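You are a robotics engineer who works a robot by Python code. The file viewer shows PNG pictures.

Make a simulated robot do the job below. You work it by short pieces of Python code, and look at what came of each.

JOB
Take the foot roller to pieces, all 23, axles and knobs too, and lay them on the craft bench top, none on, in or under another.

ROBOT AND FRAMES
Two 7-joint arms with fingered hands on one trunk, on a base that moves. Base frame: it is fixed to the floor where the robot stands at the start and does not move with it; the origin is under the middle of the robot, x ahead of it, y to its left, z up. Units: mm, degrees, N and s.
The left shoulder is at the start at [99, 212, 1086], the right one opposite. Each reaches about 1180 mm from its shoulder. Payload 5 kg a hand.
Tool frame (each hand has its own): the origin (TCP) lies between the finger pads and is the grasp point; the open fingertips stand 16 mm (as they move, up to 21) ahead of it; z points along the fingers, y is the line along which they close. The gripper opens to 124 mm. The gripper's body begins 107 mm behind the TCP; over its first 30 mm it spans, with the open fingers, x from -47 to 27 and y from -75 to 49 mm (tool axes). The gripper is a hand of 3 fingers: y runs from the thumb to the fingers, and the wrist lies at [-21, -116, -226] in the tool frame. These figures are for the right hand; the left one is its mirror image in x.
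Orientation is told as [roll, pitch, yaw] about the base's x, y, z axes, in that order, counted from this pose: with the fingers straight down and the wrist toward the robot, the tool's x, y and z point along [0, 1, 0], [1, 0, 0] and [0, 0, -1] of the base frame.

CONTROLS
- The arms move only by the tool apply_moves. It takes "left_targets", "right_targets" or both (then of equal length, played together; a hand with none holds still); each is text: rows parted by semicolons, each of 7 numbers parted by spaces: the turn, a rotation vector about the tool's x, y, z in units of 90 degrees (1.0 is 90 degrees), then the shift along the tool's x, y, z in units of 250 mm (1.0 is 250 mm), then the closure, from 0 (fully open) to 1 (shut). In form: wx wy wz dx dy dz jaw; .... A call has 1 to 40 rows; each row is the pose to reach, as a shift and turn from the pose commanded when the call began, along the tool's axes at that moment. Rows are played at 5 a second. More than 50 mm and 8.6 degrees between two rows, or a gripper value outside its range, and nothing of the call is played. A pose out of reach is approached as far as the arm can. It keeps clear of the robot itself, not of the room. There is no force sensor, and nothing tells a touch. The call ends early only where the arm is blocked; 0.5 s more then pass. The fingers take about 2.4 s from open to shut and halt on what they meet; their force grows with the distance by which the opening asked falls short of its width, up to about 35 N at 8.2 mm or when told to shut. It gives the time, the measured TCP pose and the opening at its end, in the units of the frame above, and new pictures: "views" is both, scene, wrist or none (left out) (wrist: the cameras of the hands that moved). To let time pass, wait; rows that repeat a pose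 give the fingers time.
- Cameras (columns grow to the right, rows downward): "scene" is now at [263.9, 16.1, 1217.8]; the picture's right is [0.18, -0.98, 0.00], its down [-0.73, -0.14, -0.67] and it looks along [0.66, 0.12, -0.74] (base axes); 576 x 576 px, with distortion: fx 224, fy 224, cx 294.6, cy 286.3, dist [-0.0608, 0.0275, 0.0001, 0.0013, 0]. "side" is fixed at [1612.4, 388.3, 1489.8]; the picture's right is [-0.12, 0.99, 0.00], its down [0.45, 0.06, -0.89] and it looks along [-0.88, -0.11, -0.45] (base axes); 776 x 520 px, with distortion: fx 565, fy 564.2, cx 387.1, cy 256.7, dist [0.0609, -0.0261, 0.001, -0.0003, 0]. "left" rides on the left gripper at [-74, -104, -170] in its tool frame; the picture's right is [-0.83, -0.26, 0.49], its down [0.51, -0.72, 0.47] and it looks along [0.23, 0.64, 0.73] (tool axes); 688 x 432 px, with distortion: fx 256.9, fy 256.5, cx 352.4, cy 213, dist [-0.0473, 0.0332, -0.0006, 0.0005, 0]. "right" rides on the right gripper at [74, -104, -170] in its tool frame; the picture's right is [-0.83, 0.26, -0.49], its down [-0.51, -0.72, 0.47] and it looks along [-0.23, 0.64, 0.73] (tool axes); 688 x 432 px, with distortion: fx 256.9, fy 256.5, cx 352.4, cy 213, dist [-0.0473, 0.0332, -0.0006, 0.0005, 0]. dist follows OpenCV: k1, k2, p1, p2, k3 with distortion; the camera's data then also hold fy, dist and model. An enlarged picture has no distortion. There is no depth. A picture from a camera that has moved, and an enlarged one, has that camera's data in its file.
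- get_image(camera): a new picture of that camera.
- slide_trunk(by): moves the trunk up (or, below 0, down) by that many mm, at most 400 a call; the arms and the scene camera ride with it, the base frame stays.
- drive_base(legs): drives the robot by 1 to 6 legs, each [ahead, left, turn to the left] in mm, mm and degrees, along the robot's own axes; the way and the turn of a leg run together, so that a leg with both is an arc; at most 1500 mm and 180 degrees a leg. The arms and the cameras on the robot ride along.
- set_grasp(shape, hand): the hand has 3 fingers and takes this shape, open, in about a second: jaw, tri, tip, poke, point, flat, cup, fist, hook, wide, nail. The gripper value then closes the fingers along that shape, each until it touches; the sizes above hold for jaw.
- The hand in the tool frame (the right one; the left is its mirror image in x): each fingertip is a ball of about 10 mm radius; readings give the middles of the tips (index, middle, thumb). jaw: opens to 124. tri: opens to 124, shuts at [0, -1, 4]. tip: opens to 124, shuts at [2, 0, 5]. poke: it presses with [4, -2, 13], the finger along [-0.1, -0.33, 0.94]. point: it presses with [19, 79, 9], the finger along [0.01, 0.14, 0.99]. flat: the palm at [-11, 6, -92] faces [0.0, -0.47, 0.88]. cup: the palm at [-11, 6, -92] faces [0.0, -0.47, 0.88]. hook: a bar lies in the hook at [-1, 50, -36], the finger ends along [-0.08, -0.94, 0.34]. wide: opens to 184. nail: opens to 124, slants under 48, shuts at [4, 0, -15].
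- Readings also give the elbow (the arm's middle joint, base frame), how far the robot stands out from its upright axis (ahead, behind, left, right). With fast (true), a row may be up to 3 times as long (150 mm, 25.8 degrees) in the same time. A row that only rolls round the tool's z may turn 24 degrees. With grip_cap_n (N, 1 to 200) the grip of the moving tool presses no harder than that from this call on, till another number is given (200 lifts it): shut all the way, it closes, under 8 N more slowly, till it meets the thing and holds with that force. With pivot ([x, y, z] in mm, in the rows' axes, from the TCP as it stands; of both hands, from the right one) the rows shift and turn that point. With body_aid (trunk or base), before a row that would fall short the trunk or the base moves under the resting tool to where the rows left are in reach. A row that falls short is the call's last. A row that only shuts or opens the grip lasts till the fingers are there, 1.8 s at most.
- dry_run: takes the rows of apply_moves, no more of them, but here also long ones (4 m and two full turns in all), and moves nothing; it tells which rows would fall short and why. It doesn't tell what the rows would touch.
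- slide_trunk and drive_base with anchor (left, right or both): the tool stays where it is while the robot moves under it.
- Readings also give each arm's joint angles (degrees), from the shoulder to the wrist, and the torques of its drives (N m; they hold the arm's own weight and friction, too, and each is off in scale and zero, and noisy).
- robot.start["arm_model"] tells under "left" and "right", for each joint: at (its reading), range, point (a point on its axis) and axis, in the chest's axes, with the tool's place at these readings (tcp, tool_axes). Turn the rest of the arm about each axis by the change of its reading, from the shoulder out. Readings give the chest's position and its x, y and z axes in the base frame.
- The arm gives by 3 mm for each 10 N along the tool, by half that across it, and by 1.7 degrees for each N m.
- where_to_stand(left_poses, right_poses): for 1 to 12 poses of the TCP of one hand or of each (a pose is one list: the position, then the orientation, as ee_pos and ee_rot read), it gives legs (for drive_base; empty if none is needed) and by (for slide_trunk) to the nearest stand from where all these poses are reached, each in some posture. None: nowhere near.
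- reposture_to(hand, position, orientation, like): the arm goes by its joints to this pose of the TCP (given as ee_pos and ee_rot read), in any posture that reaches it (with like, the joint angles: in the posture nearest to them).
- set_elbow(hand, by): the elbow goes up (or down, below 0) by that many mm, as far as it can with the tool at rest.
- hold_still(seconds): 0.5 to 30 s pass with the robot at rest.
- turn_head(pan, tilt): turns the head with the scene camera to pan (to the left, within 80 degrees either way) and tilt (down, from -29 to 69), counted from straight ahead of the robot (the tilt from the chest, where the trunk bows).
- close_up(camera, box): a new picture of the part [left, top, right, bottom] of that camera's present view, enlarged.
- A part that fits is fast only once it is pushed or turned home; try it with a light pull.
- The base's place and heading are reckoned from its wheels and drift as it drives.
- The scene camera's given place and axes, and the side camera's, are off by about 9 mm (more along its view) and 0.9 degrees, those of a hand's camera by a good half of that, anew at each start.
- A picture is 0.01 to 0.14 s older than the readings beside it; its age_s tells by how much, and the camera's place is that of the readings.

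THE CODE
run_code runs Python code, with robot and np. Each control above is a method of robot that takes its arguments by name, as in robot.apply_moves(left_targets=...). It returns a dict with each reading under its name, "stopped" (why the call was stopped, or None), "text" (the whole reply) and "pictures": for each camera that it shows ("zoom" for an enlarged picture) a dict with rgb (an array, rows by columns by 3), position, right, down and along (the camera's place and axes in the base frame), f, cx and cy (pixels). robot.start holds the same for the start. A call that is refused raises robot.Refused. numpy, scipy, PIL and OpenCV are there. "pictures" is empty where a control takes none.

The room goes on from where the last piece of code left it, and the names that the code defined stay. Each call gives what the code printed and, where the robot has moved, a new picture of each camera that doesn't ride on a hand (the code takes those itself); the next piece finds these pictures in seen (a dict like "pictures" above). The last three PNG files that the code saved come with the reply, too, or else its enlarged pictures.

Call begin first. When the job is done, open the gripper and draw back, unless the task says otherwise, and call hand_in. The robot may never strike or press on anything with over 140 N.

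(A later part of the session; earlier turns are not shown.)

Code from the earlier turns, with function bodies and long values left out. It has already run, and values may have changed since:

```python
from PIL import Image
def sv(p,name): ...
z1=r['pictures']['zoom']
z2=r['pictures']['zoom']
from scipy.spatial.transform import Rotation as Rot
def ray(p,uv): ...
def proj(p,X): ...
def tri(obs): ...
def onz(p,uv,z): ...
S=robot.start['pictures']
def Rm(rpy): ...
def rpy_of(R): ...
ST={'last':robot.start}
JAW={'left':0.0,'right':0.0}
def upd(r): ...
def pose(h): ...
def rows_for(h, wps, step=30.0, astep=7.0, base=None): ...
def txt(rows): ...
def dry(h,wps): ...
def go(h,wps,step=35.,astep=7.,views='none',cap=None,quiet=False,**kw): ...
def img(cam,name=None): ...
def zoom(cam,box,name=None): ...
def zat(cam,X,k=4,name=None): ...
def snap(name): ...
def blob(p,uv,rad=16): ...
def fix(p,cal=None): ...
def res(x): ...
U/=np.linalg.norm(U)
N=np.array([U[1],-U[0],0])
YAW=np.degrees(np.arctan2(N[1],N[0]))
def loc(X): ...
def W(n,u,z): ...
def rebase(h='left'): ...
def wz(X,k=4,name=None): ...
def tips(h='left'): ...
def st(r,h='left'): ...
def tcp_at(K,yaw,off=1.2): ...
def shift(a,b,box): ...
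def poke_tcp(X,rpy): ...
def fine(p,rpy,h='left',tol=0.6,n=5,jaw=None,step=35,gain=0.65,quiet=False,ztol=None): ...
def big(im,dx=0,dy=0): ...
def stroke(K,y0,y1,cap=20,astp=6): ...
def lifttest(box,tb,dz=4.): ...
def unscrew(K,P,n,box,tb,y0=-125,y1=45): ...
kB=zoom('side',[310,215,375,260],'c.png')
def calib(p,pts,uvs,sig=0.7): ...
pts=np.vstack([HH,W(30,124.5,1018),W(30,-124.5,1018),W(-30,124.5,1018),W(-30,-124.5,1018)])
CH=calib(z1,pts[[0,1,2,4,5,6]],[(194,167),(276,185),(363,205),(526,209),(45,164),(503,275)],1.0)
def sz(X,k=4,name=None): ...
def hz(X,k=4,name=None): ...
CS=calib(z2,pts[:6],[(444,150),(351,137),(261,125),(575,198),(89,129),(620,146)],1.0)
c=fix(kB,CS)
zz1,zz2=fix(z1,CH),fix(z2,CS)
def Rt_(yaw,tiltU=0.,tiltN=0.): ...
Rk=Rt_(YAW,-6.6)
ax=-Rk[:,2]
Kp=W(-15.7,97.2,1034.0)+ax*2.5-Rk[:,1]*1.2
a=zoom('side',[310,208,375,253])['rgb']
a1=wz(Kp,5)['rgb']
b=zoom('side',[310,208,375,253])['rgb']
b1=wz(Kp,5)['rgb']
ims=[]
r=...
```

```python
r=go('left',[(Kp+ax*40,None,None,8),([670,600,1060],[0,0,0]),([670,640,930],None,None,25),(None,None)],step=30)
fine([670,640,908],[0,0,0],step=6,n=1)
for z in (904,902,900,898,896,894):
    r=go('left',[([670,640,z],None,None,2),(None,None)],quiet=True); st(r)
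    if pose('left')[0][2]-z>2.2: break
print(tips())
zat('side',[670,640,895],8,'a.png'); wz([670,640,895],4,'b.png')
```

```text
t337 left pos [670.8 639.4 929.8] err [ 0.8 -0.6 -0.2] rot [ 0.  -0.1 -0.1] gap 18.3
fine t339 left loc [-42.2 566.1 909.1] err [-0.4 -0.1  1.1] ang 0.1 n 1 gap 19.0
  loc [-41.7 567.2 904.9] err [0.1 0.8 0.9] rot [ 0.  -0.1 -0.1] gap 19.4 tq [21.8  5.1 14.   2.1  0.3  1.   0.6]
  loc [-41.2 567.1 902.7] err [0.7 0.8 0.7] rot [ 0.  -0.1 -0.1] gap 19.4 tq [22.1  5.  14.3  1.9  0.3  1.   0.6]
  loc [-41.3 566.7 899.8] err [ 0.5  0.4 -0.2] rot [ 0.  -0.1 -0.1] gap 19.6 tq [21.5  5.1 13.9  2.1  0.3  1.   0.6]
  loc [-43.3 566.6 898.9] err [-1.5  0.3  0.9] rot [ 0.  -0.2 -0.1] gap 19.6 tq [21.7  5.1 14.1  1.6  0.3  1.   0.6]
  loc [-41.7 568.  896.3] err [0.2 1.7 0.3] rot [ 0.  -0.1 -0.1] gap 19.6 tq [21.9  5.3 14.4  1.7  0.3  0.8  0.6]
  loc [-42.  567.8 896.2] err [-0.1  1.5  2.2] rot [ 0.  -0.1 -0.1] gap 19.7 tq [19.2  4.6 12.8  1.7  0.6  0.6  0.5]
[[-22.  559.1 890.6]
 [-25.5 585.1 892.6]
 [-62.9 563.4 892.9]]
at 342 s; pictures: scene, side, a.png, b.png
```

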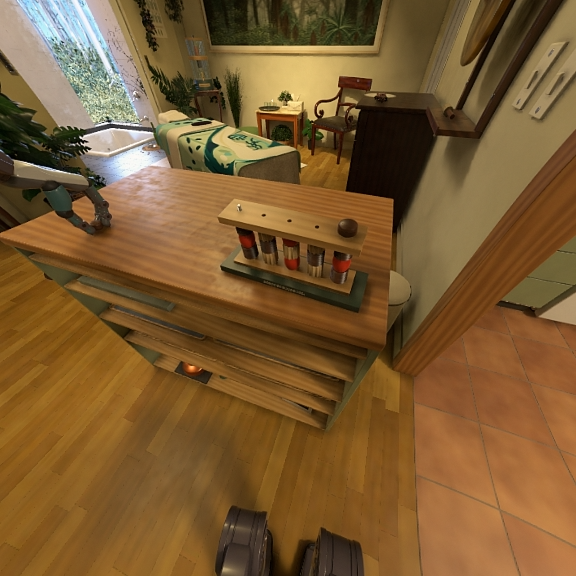

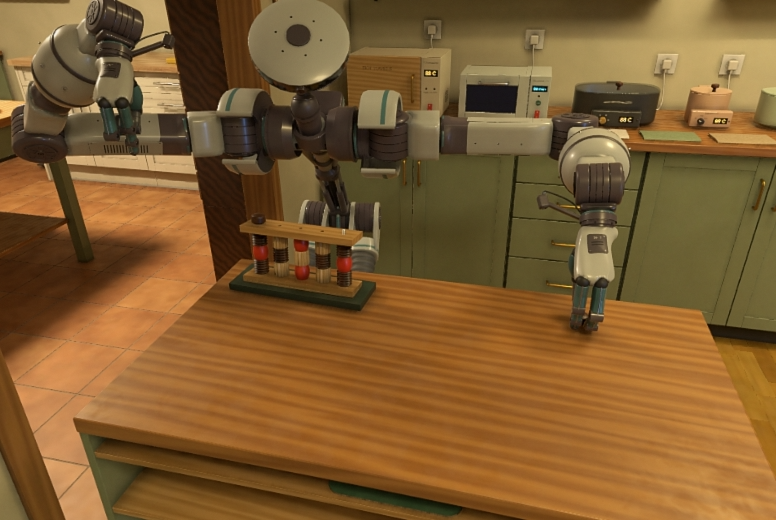

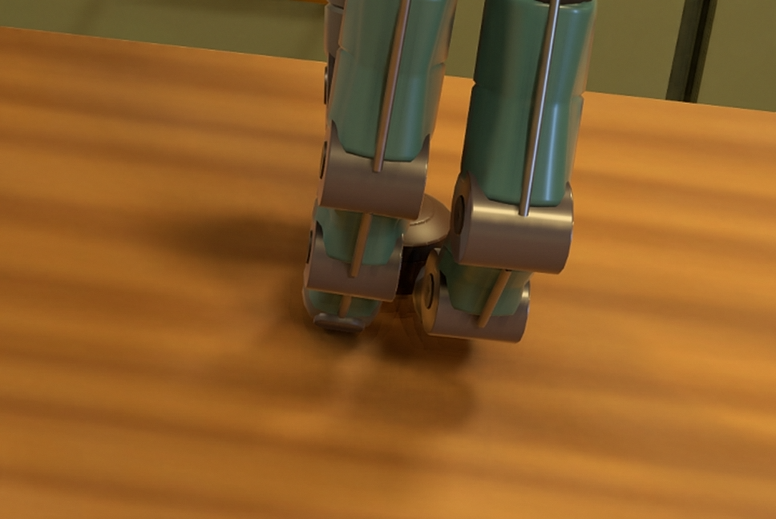

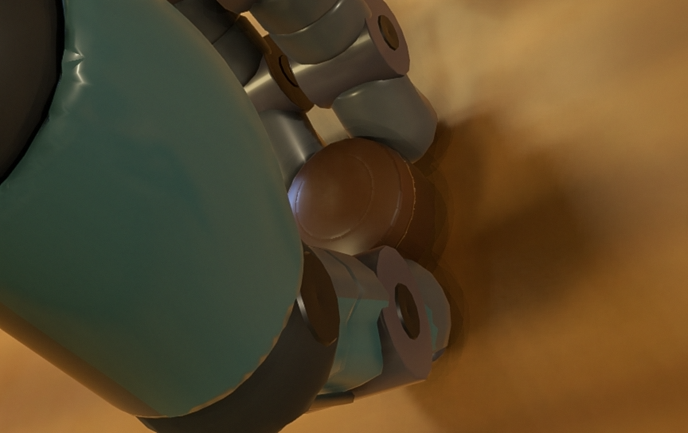

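```python
ZB=881.0
r=go('left',[([670,640,896.3],None,None,2),(None,None,0.76),(None,None,0.68),(None,None,0.58),(None,None,0.58)],quiet=True); st(r)
r=go('left',[([670,640,925],None,None,8),([670,600,1000],None,None)]); 
zat('side',[670,640,895],8,'a.png')
```

```text
loc [-41.2 568.1 896.3] err [0.7 1.8 0. ] rot [ 0.  -0.1 -0.1] gap 50.5 tq [21.9  5.3 14.1  1.6  0.3  1.   0.6]
t347 left pos [ 672.5  600.4 1000.4] err [2.5 0.4 0.4] rot [ 0.1 -0.2 -0.1] gap 50.5
at 347 s; pictures: scene, side, a.png
```

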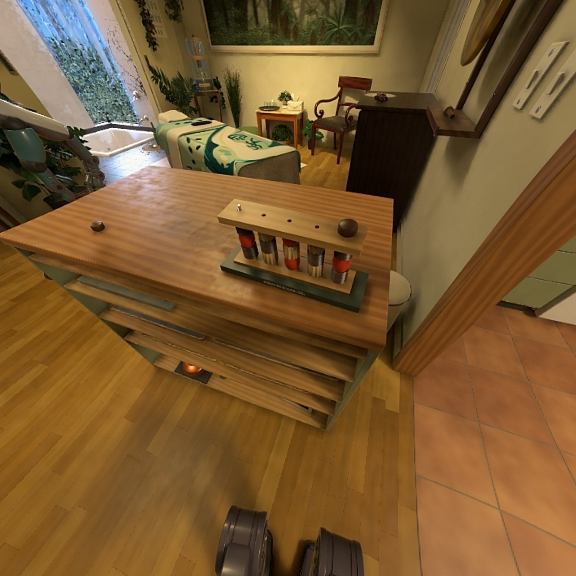

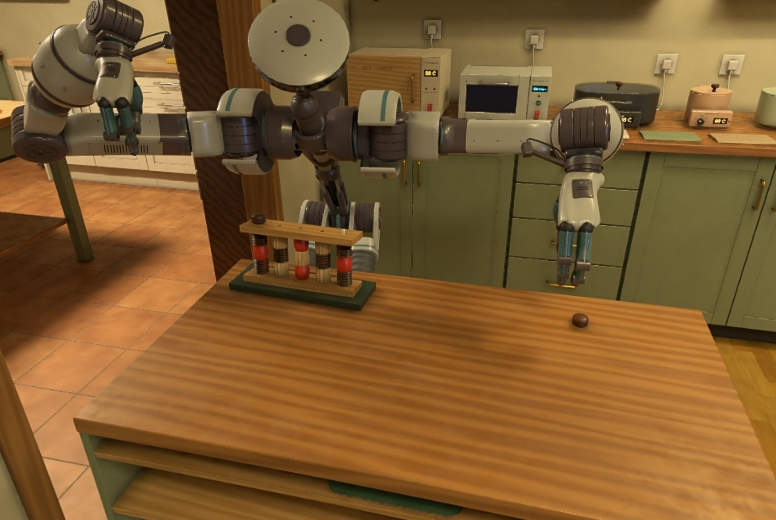

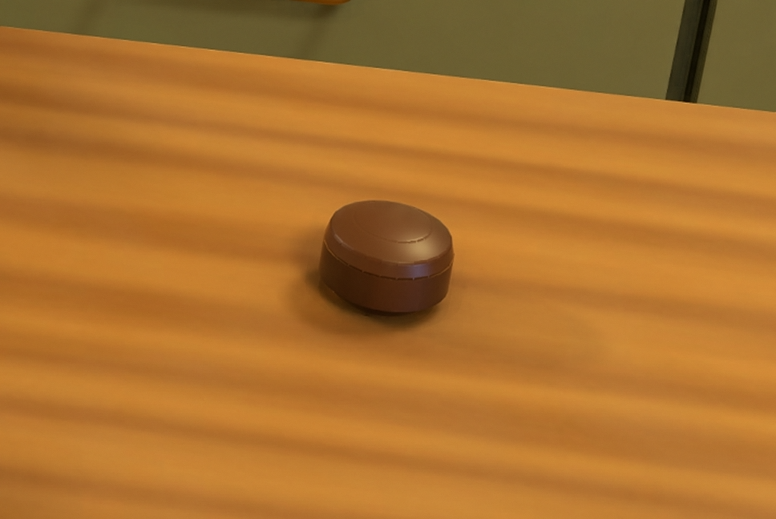

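```python
upd(robot.set_grasp(shape='tip',hand='left')); JAW['left']=0
Rp=Rt_(YAW-90,20)
print(Rp.round(2))
def tipat(X,R): return np.array(X)-R@np.array([-1.5,0,4.2])
print(dry('left',[(tipat(W(110,100,1050),Rp),Rp,1.0),(tipat(W(70,20,950),Rp),Rp),(tipat(W(38,20,909),Rp),Rp)]))
rebase('left')
go('left',[([760,350,1060],Rt_(-50,10),1.0),(tipat(W(120,60,1020),Rp),Rp),(tipat(W(70,20,950),Rp),Rp,None,20),(None,None)])
fine(tipat(W(52,20,918),Rp),Rp,step=8,n=2); print(tips())
zoom('side',[220,180,420,320],'a.png'); wz(W(30,20,905),3,'b.png'); hz(W(-30,0,905),3.5,'c.png')
```

```text
[[ 0.9 -0.2 -0.3]
 [-0.2 -1.   0.1]
 [-0.3 -0.  -0.9]]
every row is in reach
left fingertips at the last pose, as now bent (base frame): [[624.0, 20.0, 910.0], [670.0, 86.0, 955.0], [654.0, 159.0, 910.0]]
t352 left pos [670.5  81.6 954.4] err [ 0.2 -0.2  1. ] rot [ -20.4   -0.1 -101.8] gap 0.2
fine t356 left loc [ 53.4  19.7 921. ] err [-1.5  0.  -0.4] ang 0.1 n 2 gap 0.2
[[ 48.6  15.3 918.4]
 [ 89.2  24.1 979.8]
 [ 54.3  29.3 917.1]]
at 357 s; pictures: scene, side, a.png, b.png, c.png
```

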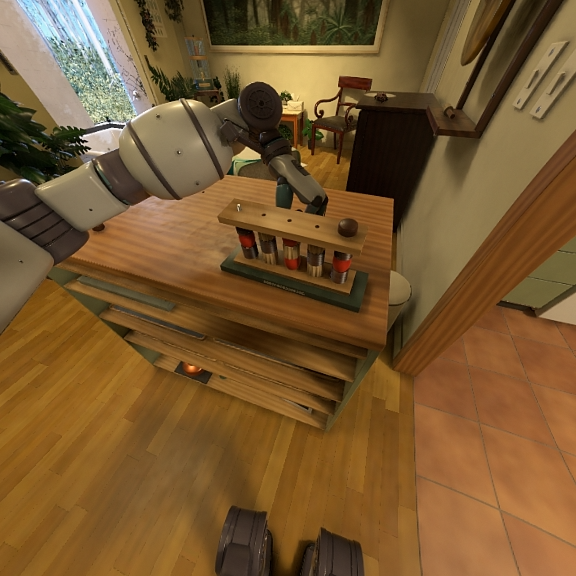

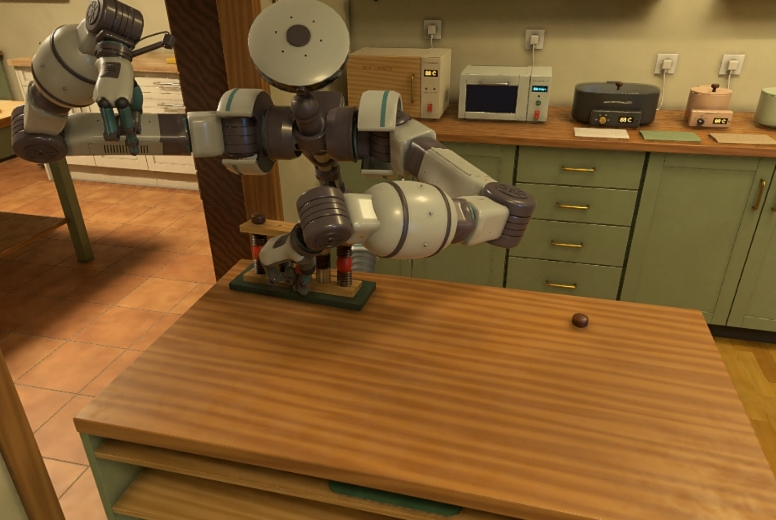

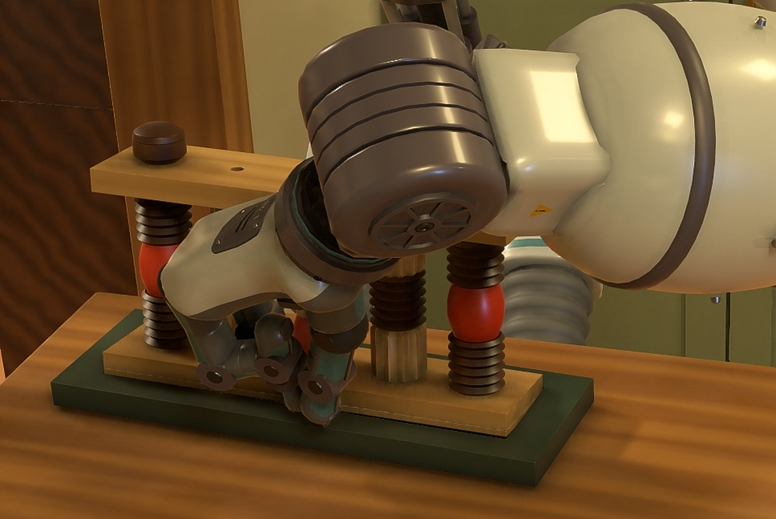

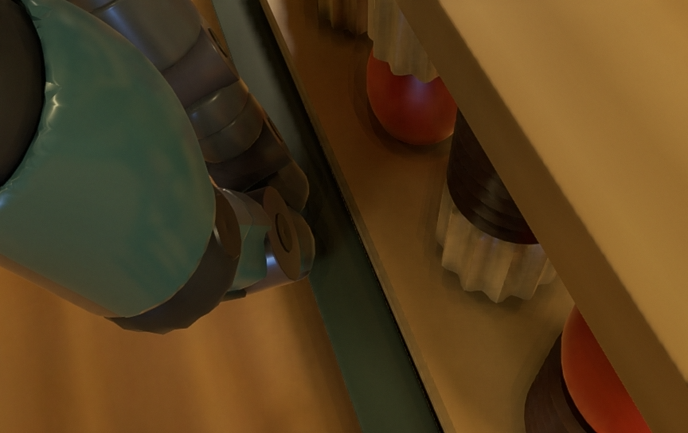

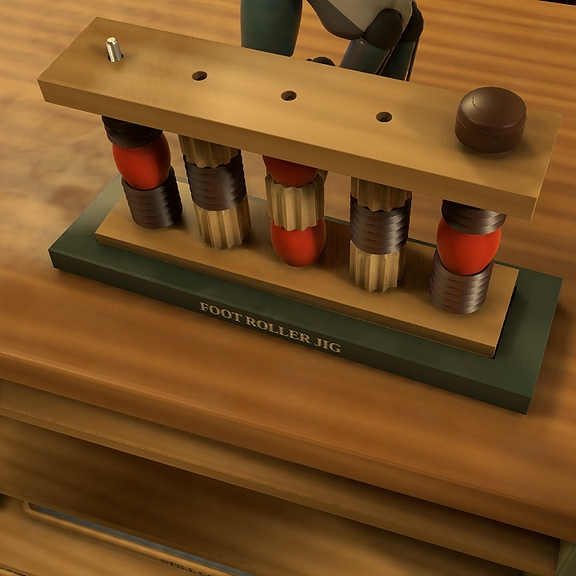

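```python
a2=zoom('side',[225,262,265,292])['rgb']; a=zoom('side',[335,275,375,305])['rgb']
Image.fromarray((np.vstack([a2,a])*1.5).clip(0,255).astype(np.uint8)).save('a.png')
b=hz(W(-20,-125,900),10)['rgb']; b2=hz(W(-20,125,900),10)['rgb']
Image.fromarray((np.hstack([b2,b])*1.5).clip(0,255).astype(np.uint8)).save('b.png')
c=wz(W(20,120,900),5)['rgb']; Image.fromarray((c*1.8).clip(0,255).astype(np.uint8)).save('c.png')
```

```text
at 358 s; pictures: a.png, b.png, c.png
```

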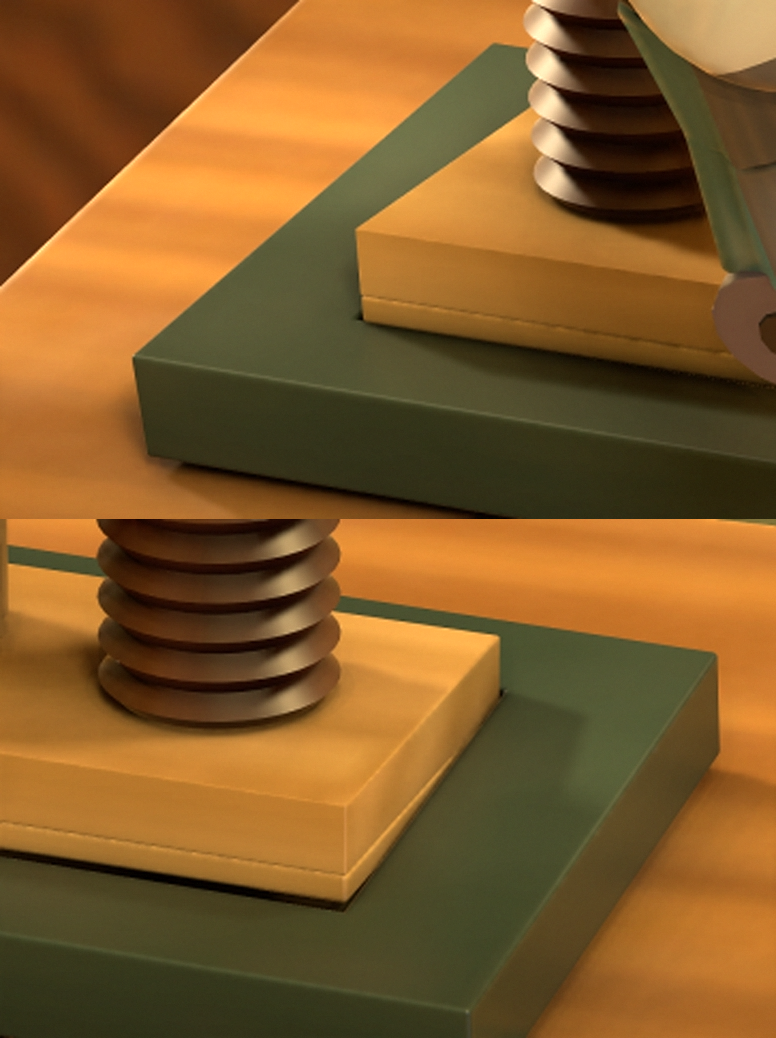

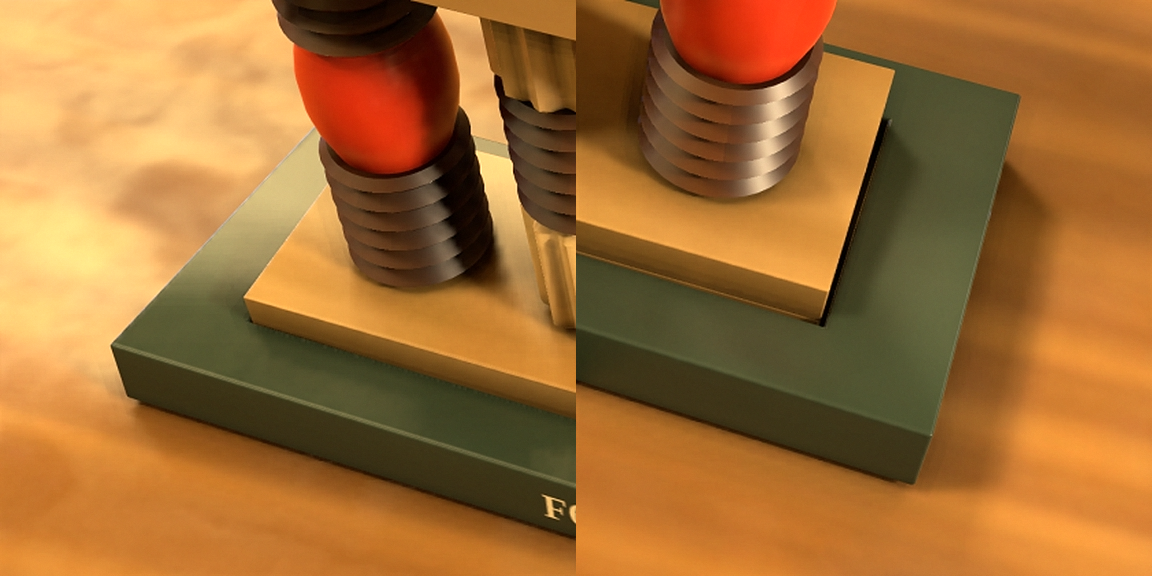

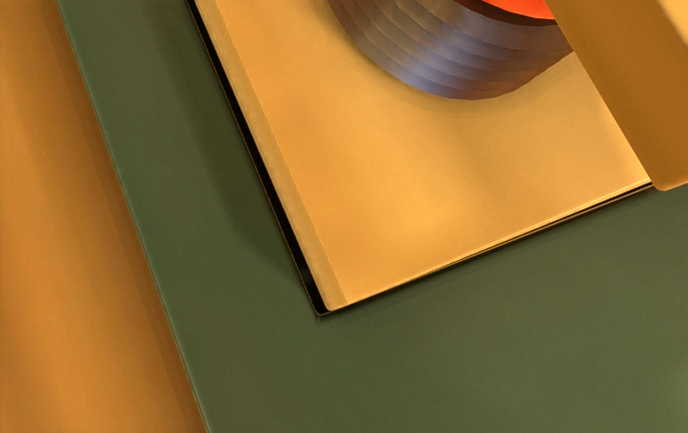

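```python
go('left',[(tipat(W(56,-85,918),Rp),Rp,None,15),(None,None)],quiet=True)
fine(tipat(W(48,-85,910.5),Rp),Rp,step=4,n=2); print(tips())
ref=zoom('side',[335,275,375,305])['rgb']
for n_ in (45,43.5,42,41,40,39,38):
    r=go('left',[(tipat(W(n_,-85,910.5),Rp),Rp,None,1),(None,None)],quiet=True); st(r)
    cur=zoom('side',[335,275,375,305])['rgb']; s_=shift(ref,cur,(300,260,400,330)); print(n_,s_)
    if s_[1]>10 or s_[2]<0.6: break
zoom('side',[220,180,420,320],'a.png'); hz(W(-10,0,950),3,'c.png'); Image.fromarray(cur).save('b.png')
```

```text
fine t363 left loc [ 51.2 -84.8 915.5] err [0.4 0.1 1.6] ang 0.5 n 2 gap 0.2
[[ 45.4 -90.7 911.7]
 [ 86.3 -81.6 978.6]
 [ 52.3 -77.  911.4]]
  loc [ 48.1 -85.6 915.7] err [ 0.2 -0.6  1.8] rot [ -19.5    0.  -101.6] gap 0.2 tq [35.   1.7  7.7  6.2  1.2  0.4  0.6]
45 [ 0.  -5.3  0.9]
  loc [ 46.4 -85.3 915.3] err [ 0.  -0.3  1.4] rot [ -19.5    0.  -101.6] gap 0.2 tq [30.9  1.8  6.6  7.   0.9  0.5  0.6]
43.5 [ 0.2 -7.7  0.9]
  loc [ 44.7 -86.6 916.9] err [-0.1 -1.6  3. ] rot [ -19.5    0.  -101.6] gap 0.2 tq [31.2  1.8  6.5  7.2  0.9  0.4  0.5]
42 [ -0.  -10.    0.8]
  loc [ 43.8 -86.1 915.6] err [-0.1 -1.1  1.7] rot [ -19.4   -0.2 -101.6] gap 0.2 tq [29.9  1.   5.9  7.   1.   0.4  0.6]
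41 [ -0.2 -13.1   0.8]
  loc [ 42.9 -86.7 916.9] err [ 0.  -1.7  3. ] rot [ -19.4   -0.2 -101.6] gap 0.2 tq [26.7  0.9  5.1  7.9  1.1  0.3  0.6]
40 [ -1.1 -14.1   0.8]
  loc [ 43.3 -84.7 916. ] err [1.5 0.3 2.1] rot [ -19.6    0.  -101.7] gap 0.2 tq [33.   0.5  6.8  7.4  1.3  0.1  0.6]
39 [ -3.3 -17.3   0.8]
  loc [ 43.  -85.  916.1] err [ 2.2 -0.   2.2] rot [ -19.6    0.  -101.7] gap 0.2 tq [32.9 -0.9  6.7  7.7  1.4  0.2  0.6]
38 [ -4.  -17.9   0.8]
at 368 s; pictures: scene, side, a.png, c.png, b.png
```

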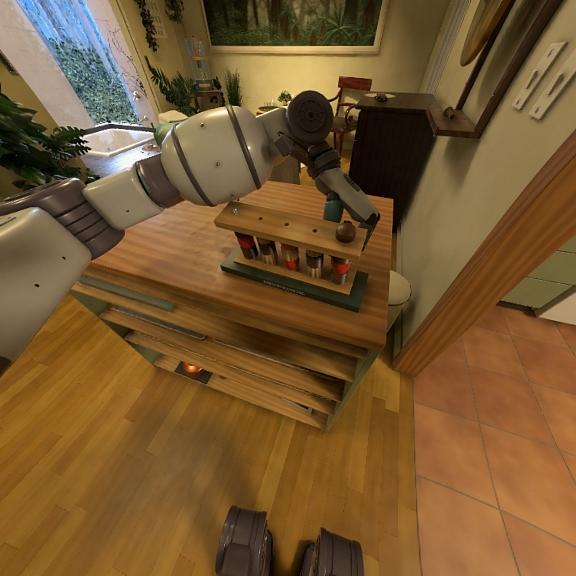

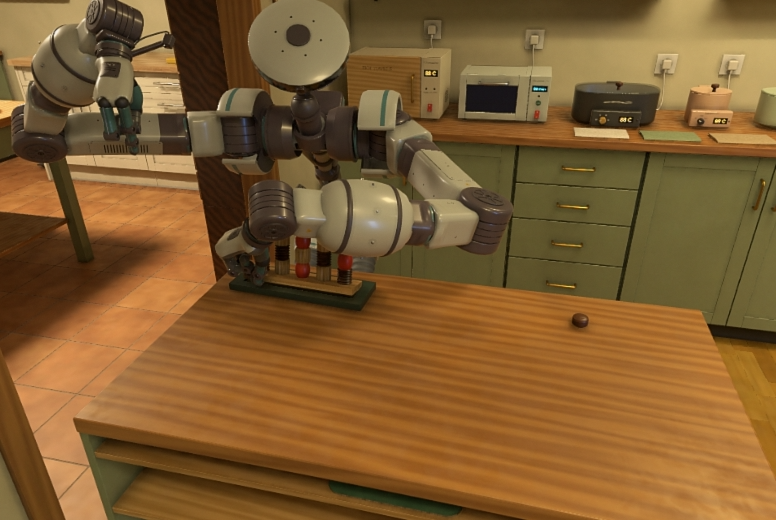

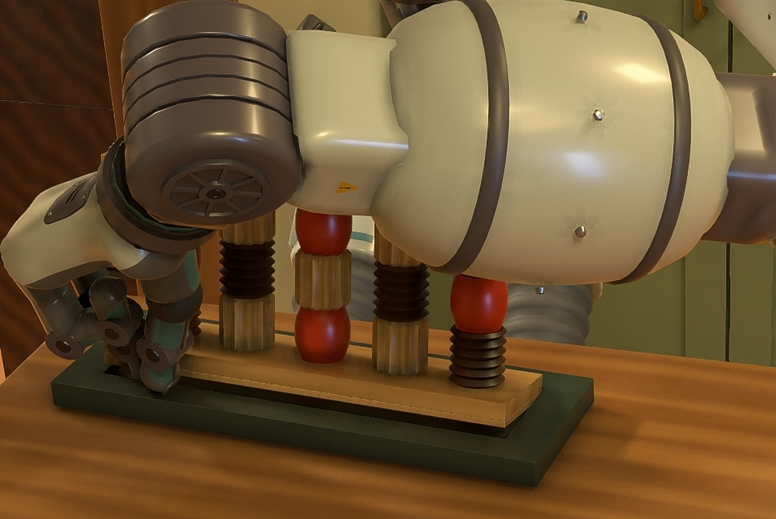

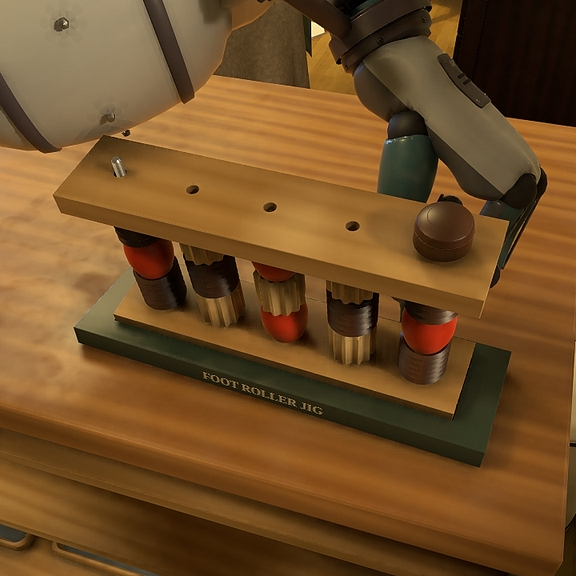

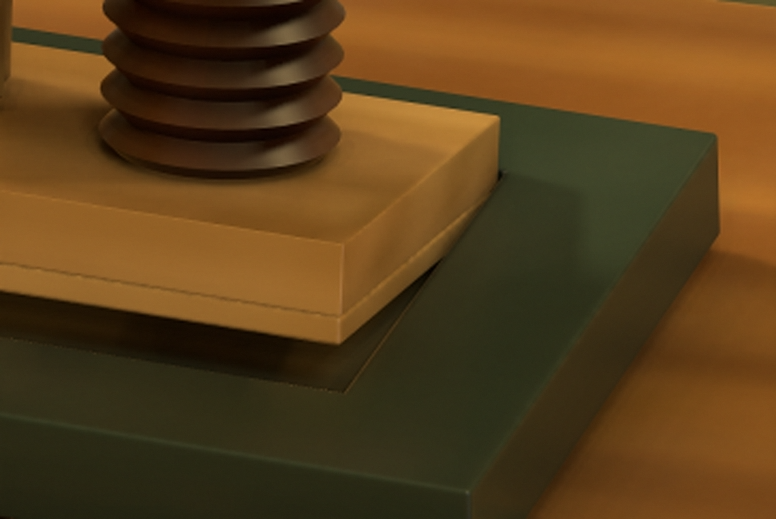

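```python
r=go('left',[(tipat(W(62,-85,916),Rp),Rp,None,1.2),(None,None)],quiet=True); st(r)
hz(W(0,90,1000),3,'b.png')
r=go('left',[(tipat(W(85,-85,950),Rp),Rp,None,3),(tipat(W(120,-20,1020),Rp),Rp,None,15),(None,None)],quiet=True); st(r)
hz(W(-10,0,950),3,'c.png'); print(r['text'])
```

```text
loc [ 64.4 -86.4 917.1] err [-0.5 -1.4 -2.3] rot [ -20.2   -0.2 -101.7] gap 0.2 tq [53.6  1.1 12.9  5.2  2.   0.4  0.6]
  loc [ 122.8  -21.8 1022.4] err [-0.1 -1.8 -1. ] rot [ -20.2   -0.2 -101.7] gap 0.2 tq [57.8  0.9 12.7  3.9  2.2  0.3  0.6]
time: 376.9
left_ee_pos: [710.6, 30.6, 1022.4]
left_ee_rot: [-20.2, -0.2, -101.7]
left_finger_gap: 0.2
left_shape: tip
left_fingertips: [[-3.7, 5.4, 5.5], [12.0, -3.1, -71.2], [2.0, -6.7, 3.2]]
left_joint angles: [123.0, 29.5, -67.4, 80.5, 124.1, -96.7, -35.7]
left_joint torques: [57.84, 0.87, 12.74, 3.91, 2.17, 0.3, 0.55]
left_elbow: [533.4, 417.4, 1075.2]
right_ee_pos: [558.8, -260.2, 1171.4]
right_ee_rot: [0.1, 0.2, 9.7]
right_finger_gap: 0.0
right_shape: poke
right_fingertips: [[4.1, 0.2, 4.0], [-13.7, -3.7, -56.7], [7.3, -4.1, -50.6]]
right_joint angles: [130.8, 64.4, -46.8, 126.8, -89.1, 104.2, -129.8]
right_joint torques: [24.45, -2.0, 10.57, -5.19, -0.49, -1.07, 0.07]
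right_elbow: [322.1, -629.7, 1128.0]
left joints allow a turn about the tool's z of: [50.0, -210.0]
trunk travel left (down, up): [-276.0, 288.0]
robot x, y, heading: [1.0, 0.4, -0.1]
stands out: [896.0, 297.0, 513.0, 724.0]
chest position: [82.3, -0.9, 1099.1]
chest axes: [[0.8075, 0.0, -0.5898], [0.0, 1.0, 0.0], [0.5898, 0.0, 0.8075]]
head pan, tilt: [10.6, 47.9]
at 377 s; pictures: scene, side, b.png, c.png
```

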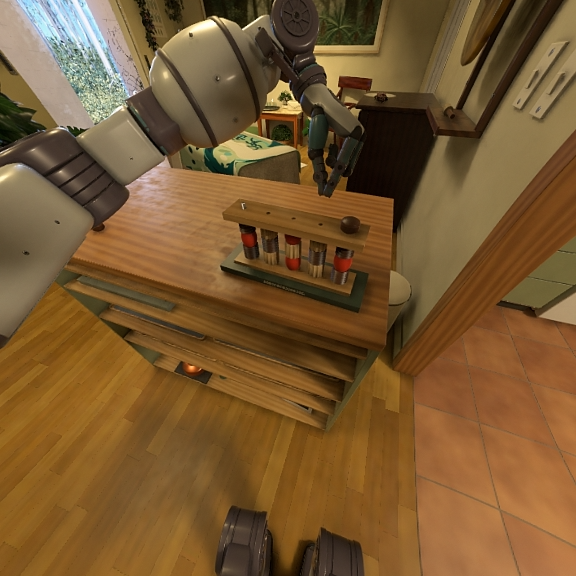

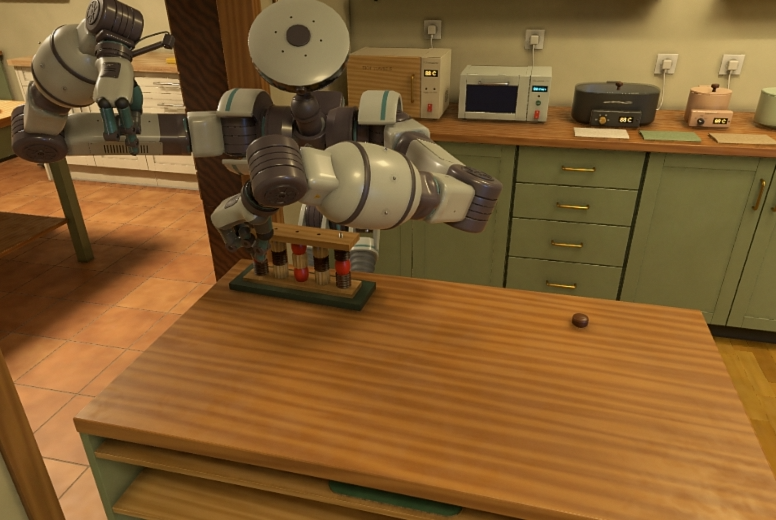

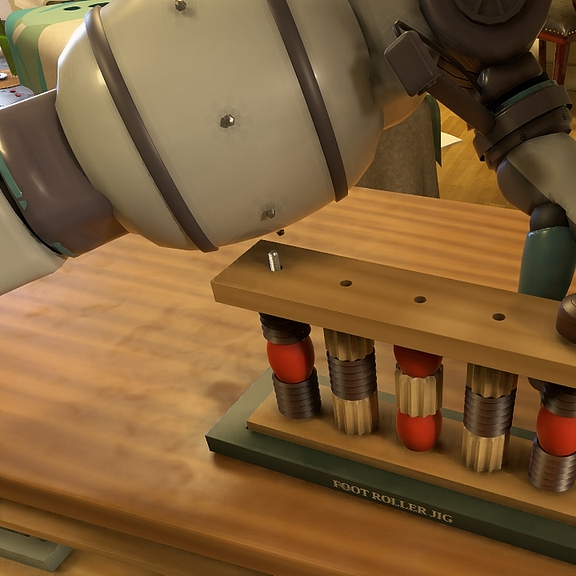

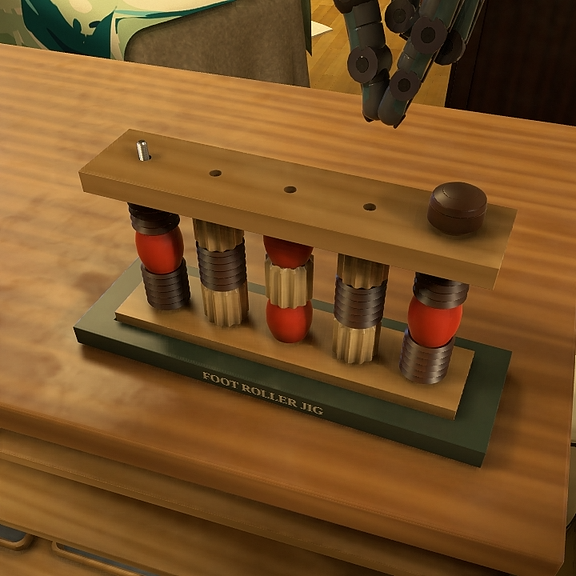

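```python
go('left',[(tipat(W(100,0,1110),Rp),Rp,None,25),(W(0,-20,1120),[0,0,-32],0.0)],quiet=True)
upd(robot.set_grasp(shape='tri',hand='left')); JAW['left']=0
go('left',[(None,None,0.57)],quiet=True)
r=upd(robot.turn_head(pan=-70,tilt=15)); hp=r['pictures']['scene']; sv(hp,'a.png')
upd(robot.turn_head(pan=10.6,tilt=47.9))
a=wz(W(0,-30,1020),3,'b.png'); c=fix(zoom('side',[220,200,390,320],'c.png'),CS)
```

```text
at 387 s; pictures: scene, side, a.png, b.png, c.png
```

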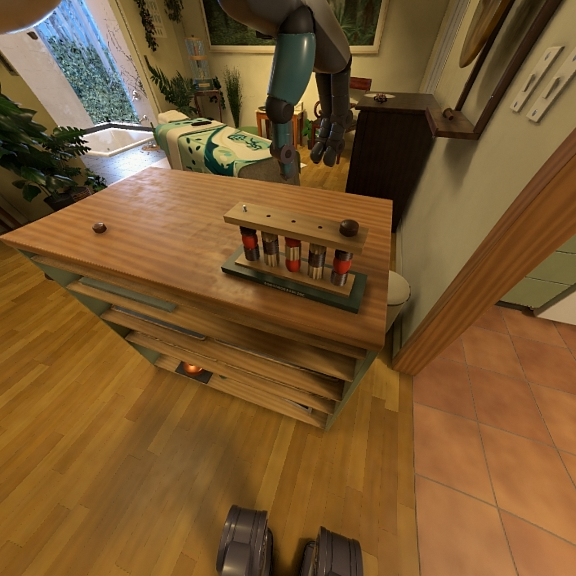

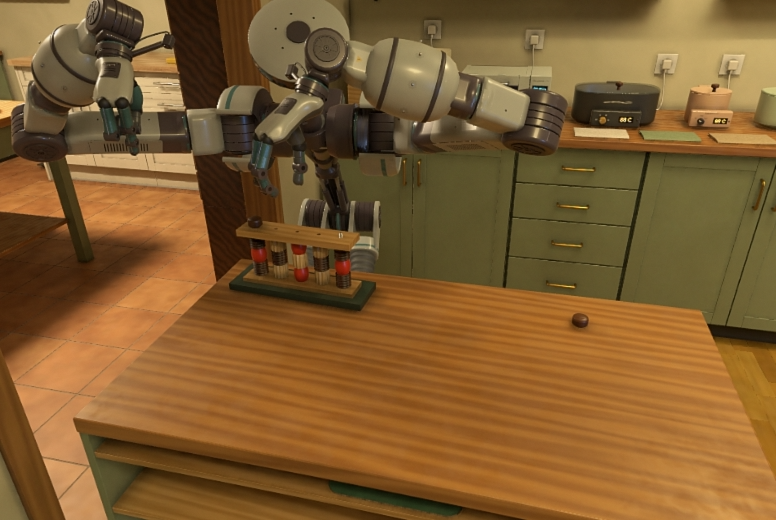

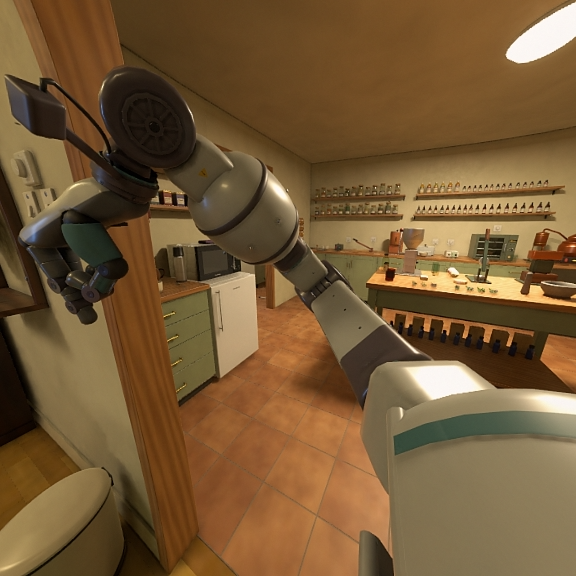

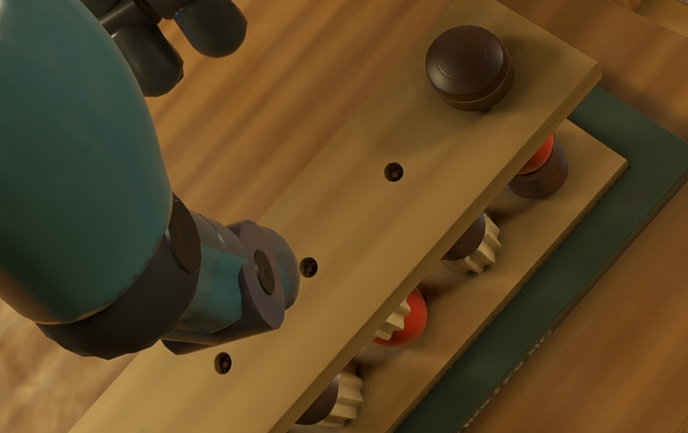

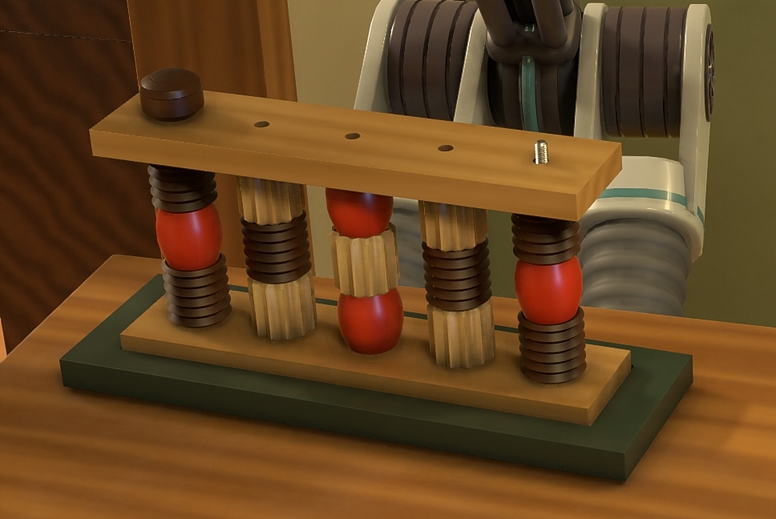

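```python
for n,o in [('h1',[(a,(223,363)),(c,(446,148))]),('h2',[(a,(308,267)),(c,(352,136))]),('h3',[(a,(394,172)),(c,(262,124))]),('knob',[(a,(470,68)),(c,(172,95))])]:
    X,e=tri(o); print(n,loc(X),e)
K2=tri([(a,(470,68)),(c,(172,95))])[0]
print(onz(fix(S['side'],CS),(212,278),0))
rebase('right'); r=go('right',[([540,-340,1170],[0,0,0])]); print(r['right_elbow'])
K2[2]=1033.8
print(dry('left',[(tcp_at(K2,y),[0,0,y]) for y in (-30,-70,-100,-115,-70,-30,0,15,30)]))
```

```text
h1 [  -3.    47.  1017.7] [0.2, 0.2]
h2 [  -2.2   -1.1 1017.7] [0.1, 0.1]
h3 [  -2.   -49.  1017.4] [0.1, 0.1]
knob [  -1.1  -96.2 1026.8] [0.2, 0.2]
[-959.4 -884.5    0. ]
t388 right pos [ 539.3 -339.1 1170.7] err [-0.7  0.9  0.7] rot [0.  0.1 0.3] gap 0.0
[254.2, -666.0, 1124.3]
every row is in reach
left fingertips at the last pose, as now bent (base frame): [[610.0, -10.0, 1027.0], [598.0, 11.0, 1027.0], [541.0, -36.0, 1028.0]]
at 389 s; pictures: scene, side
```

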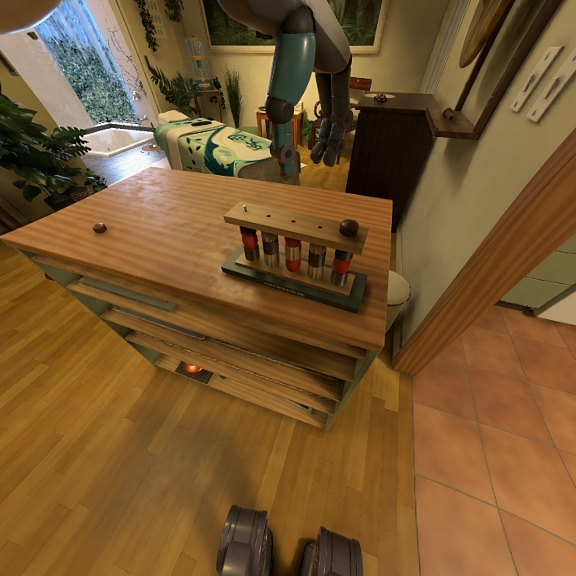

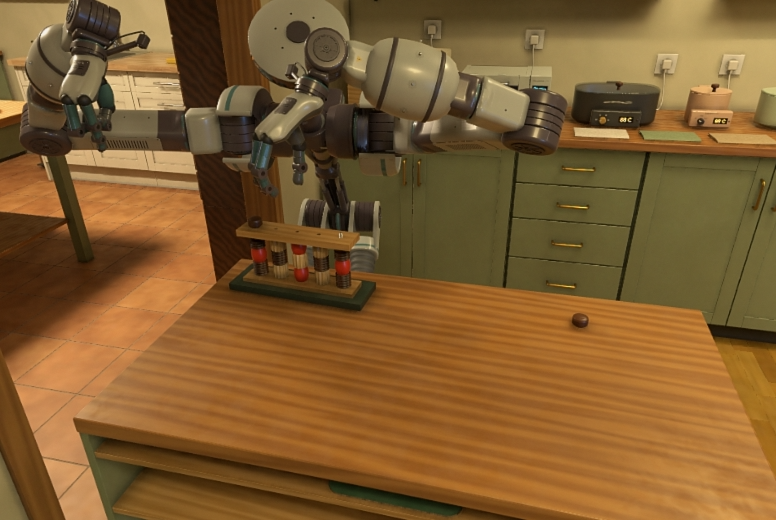

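```python
REFS=zoom('side',[220,200,390,320])['rgb']
def framechk():
    cur=zoom('side',[220,200,390,320])['rgb']
    s1=shift(REFS,cur,(555,170,600,230)); s2=shift(REFS,cur,(110,320,160,360))
    return s1,s2,cur
TOT=0
def stroke2(K,y0=-105,y1=15,cap=18):
    global TOT
    go('left',[(tcp_at(K,y0)+[0,0,4],[0,0,y0],0.57),(None,None)],step=15,astep=8,quiet=True)
    fine(tcp_at(K,y0),[0,0,y0],step=3,n=3,tol=0.9,quiet=True)
    r=go('left',[(None,None,1.0),(None,None,1.0)],cap=cap,quiet=True); g0=r['left_finger_gap']
    assert 17<g0<27,g0
    n=int(abs(y1-y0)/5)
    r=go('left',[(tcp_at(K,y),[0,0,y]) for y in np.linspace(y0,y1,n+1)][1:]+[(None,None)],astep=8,quiet=True); st(r)
    TOT+=y1-y0
    s1,s2,cur=framechk(); print('  TOT',TOT,'gap0',g0,'frame',s1,s2,'tips',np.array(r['left_fingertips']).ravel())
    ok=r['left_finger_gap']>15.5 and np.abs(s1[:2]).max()<7 and np.abs(s2[:2]).max()<6
    return ok,cur
def rel(): go('left',[(None,None,0.57),(None,None,0.57)],quiet=True)
rebase('left')
go('left',[(tcp_at(K2,-70)+[0,0,50],[0,0,-70]),(tcp_at(K2,-105)+[0,0,30],[0,0,-105])],quiet=True)
for i in range(4):
    ok,cur=stroke2(K2,cap=25 if i==0 else 18)
    if not ok: print('check'); break
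    rel()
Image.fromarray(cur).save('a.png'); hz(K2,7,'b.png')
```

```text
Traceback (most recent call last):
  File "code41", line 24, in <module>
    ok,cur=stroke2(K2,cap=25 if i==0 else 18)
           ~~~~~~~^^^^^^^^^^^^^^^^^^^^^^^^^^^
  File "code41", line 13, in stroke2
    assert 17<g0<27,g0
           ^^^^^^^^
AssertionError: 28.9
at 394 s; pictures: scene, side, 428_zoom.png
```

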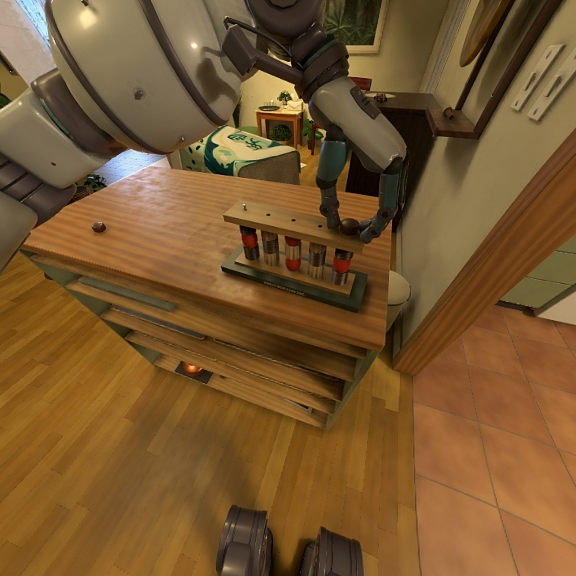

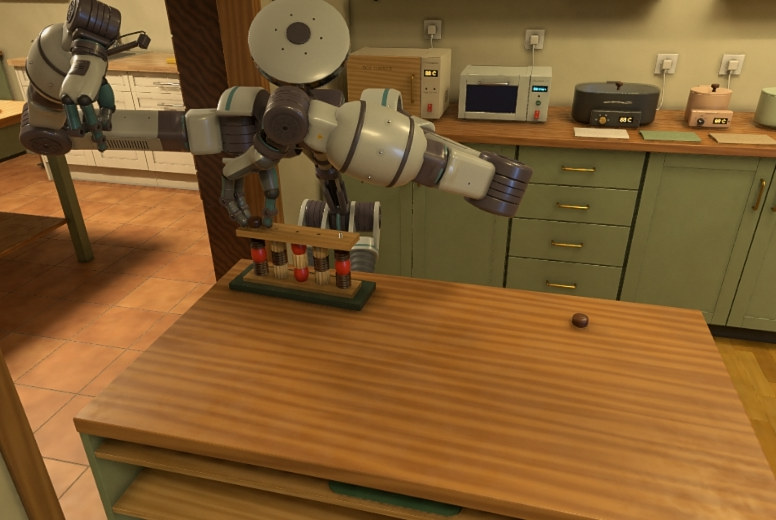

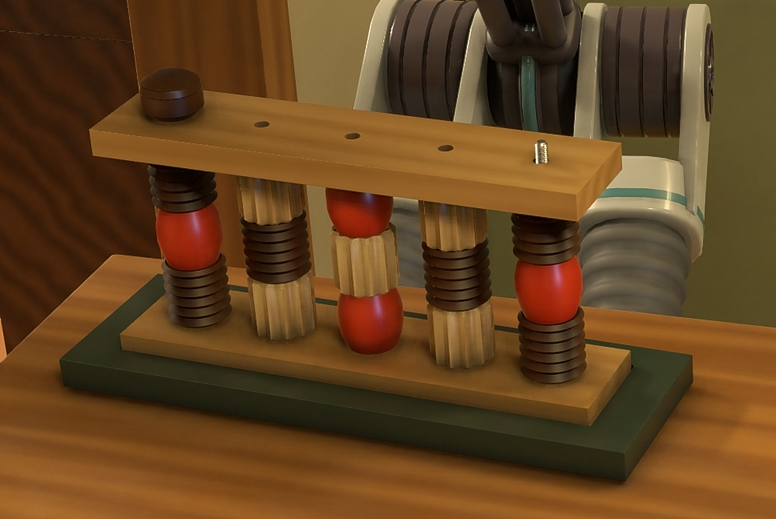

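```python
st(ST['last']); print(tips(), ST['last']['left_fingertips'])
r=upd(robot.hold_still(seconds=1.0)); st(r); print(tips())
hz(K2,7,'b.png'); sz(K2,10,'a.png'); wz(K2,4,'c.png')
```

```text
loc [  -1.1  -95.7 1034.2] err [-0.1 -0.6  0.4] rot [   0.1    0.3 -104.8] gap 28.9 tq [43.7  0.7 11.   0.1  0.9  0.6  0.5]
[[ -15.1 -125.6 1028.7]
 [   9.6 -116.2 1029.2]
 [   0.5  -69.9 1030.2]] [[-12.4, 30.6, 5.3], [11.7, 20.0, 4.9], [0.3, -25.8, 4.1]]
  loc [  -0.8  -94.4 1033.5] err [ 0.2  0.7 -0.3] rot [   0.1    0.1 -105. ] gap 23.5 tq [44.3 -0.5 11.3  0.5  1.5  1.1  0.7]
[[ -12.5 -112.9 1030.7]
 [   9.8 -115.  1028.6]
 [  -0.8  -72.  1030.2]]
at 395 s; pictures: scene, side, b.png, a.png, c.png
```

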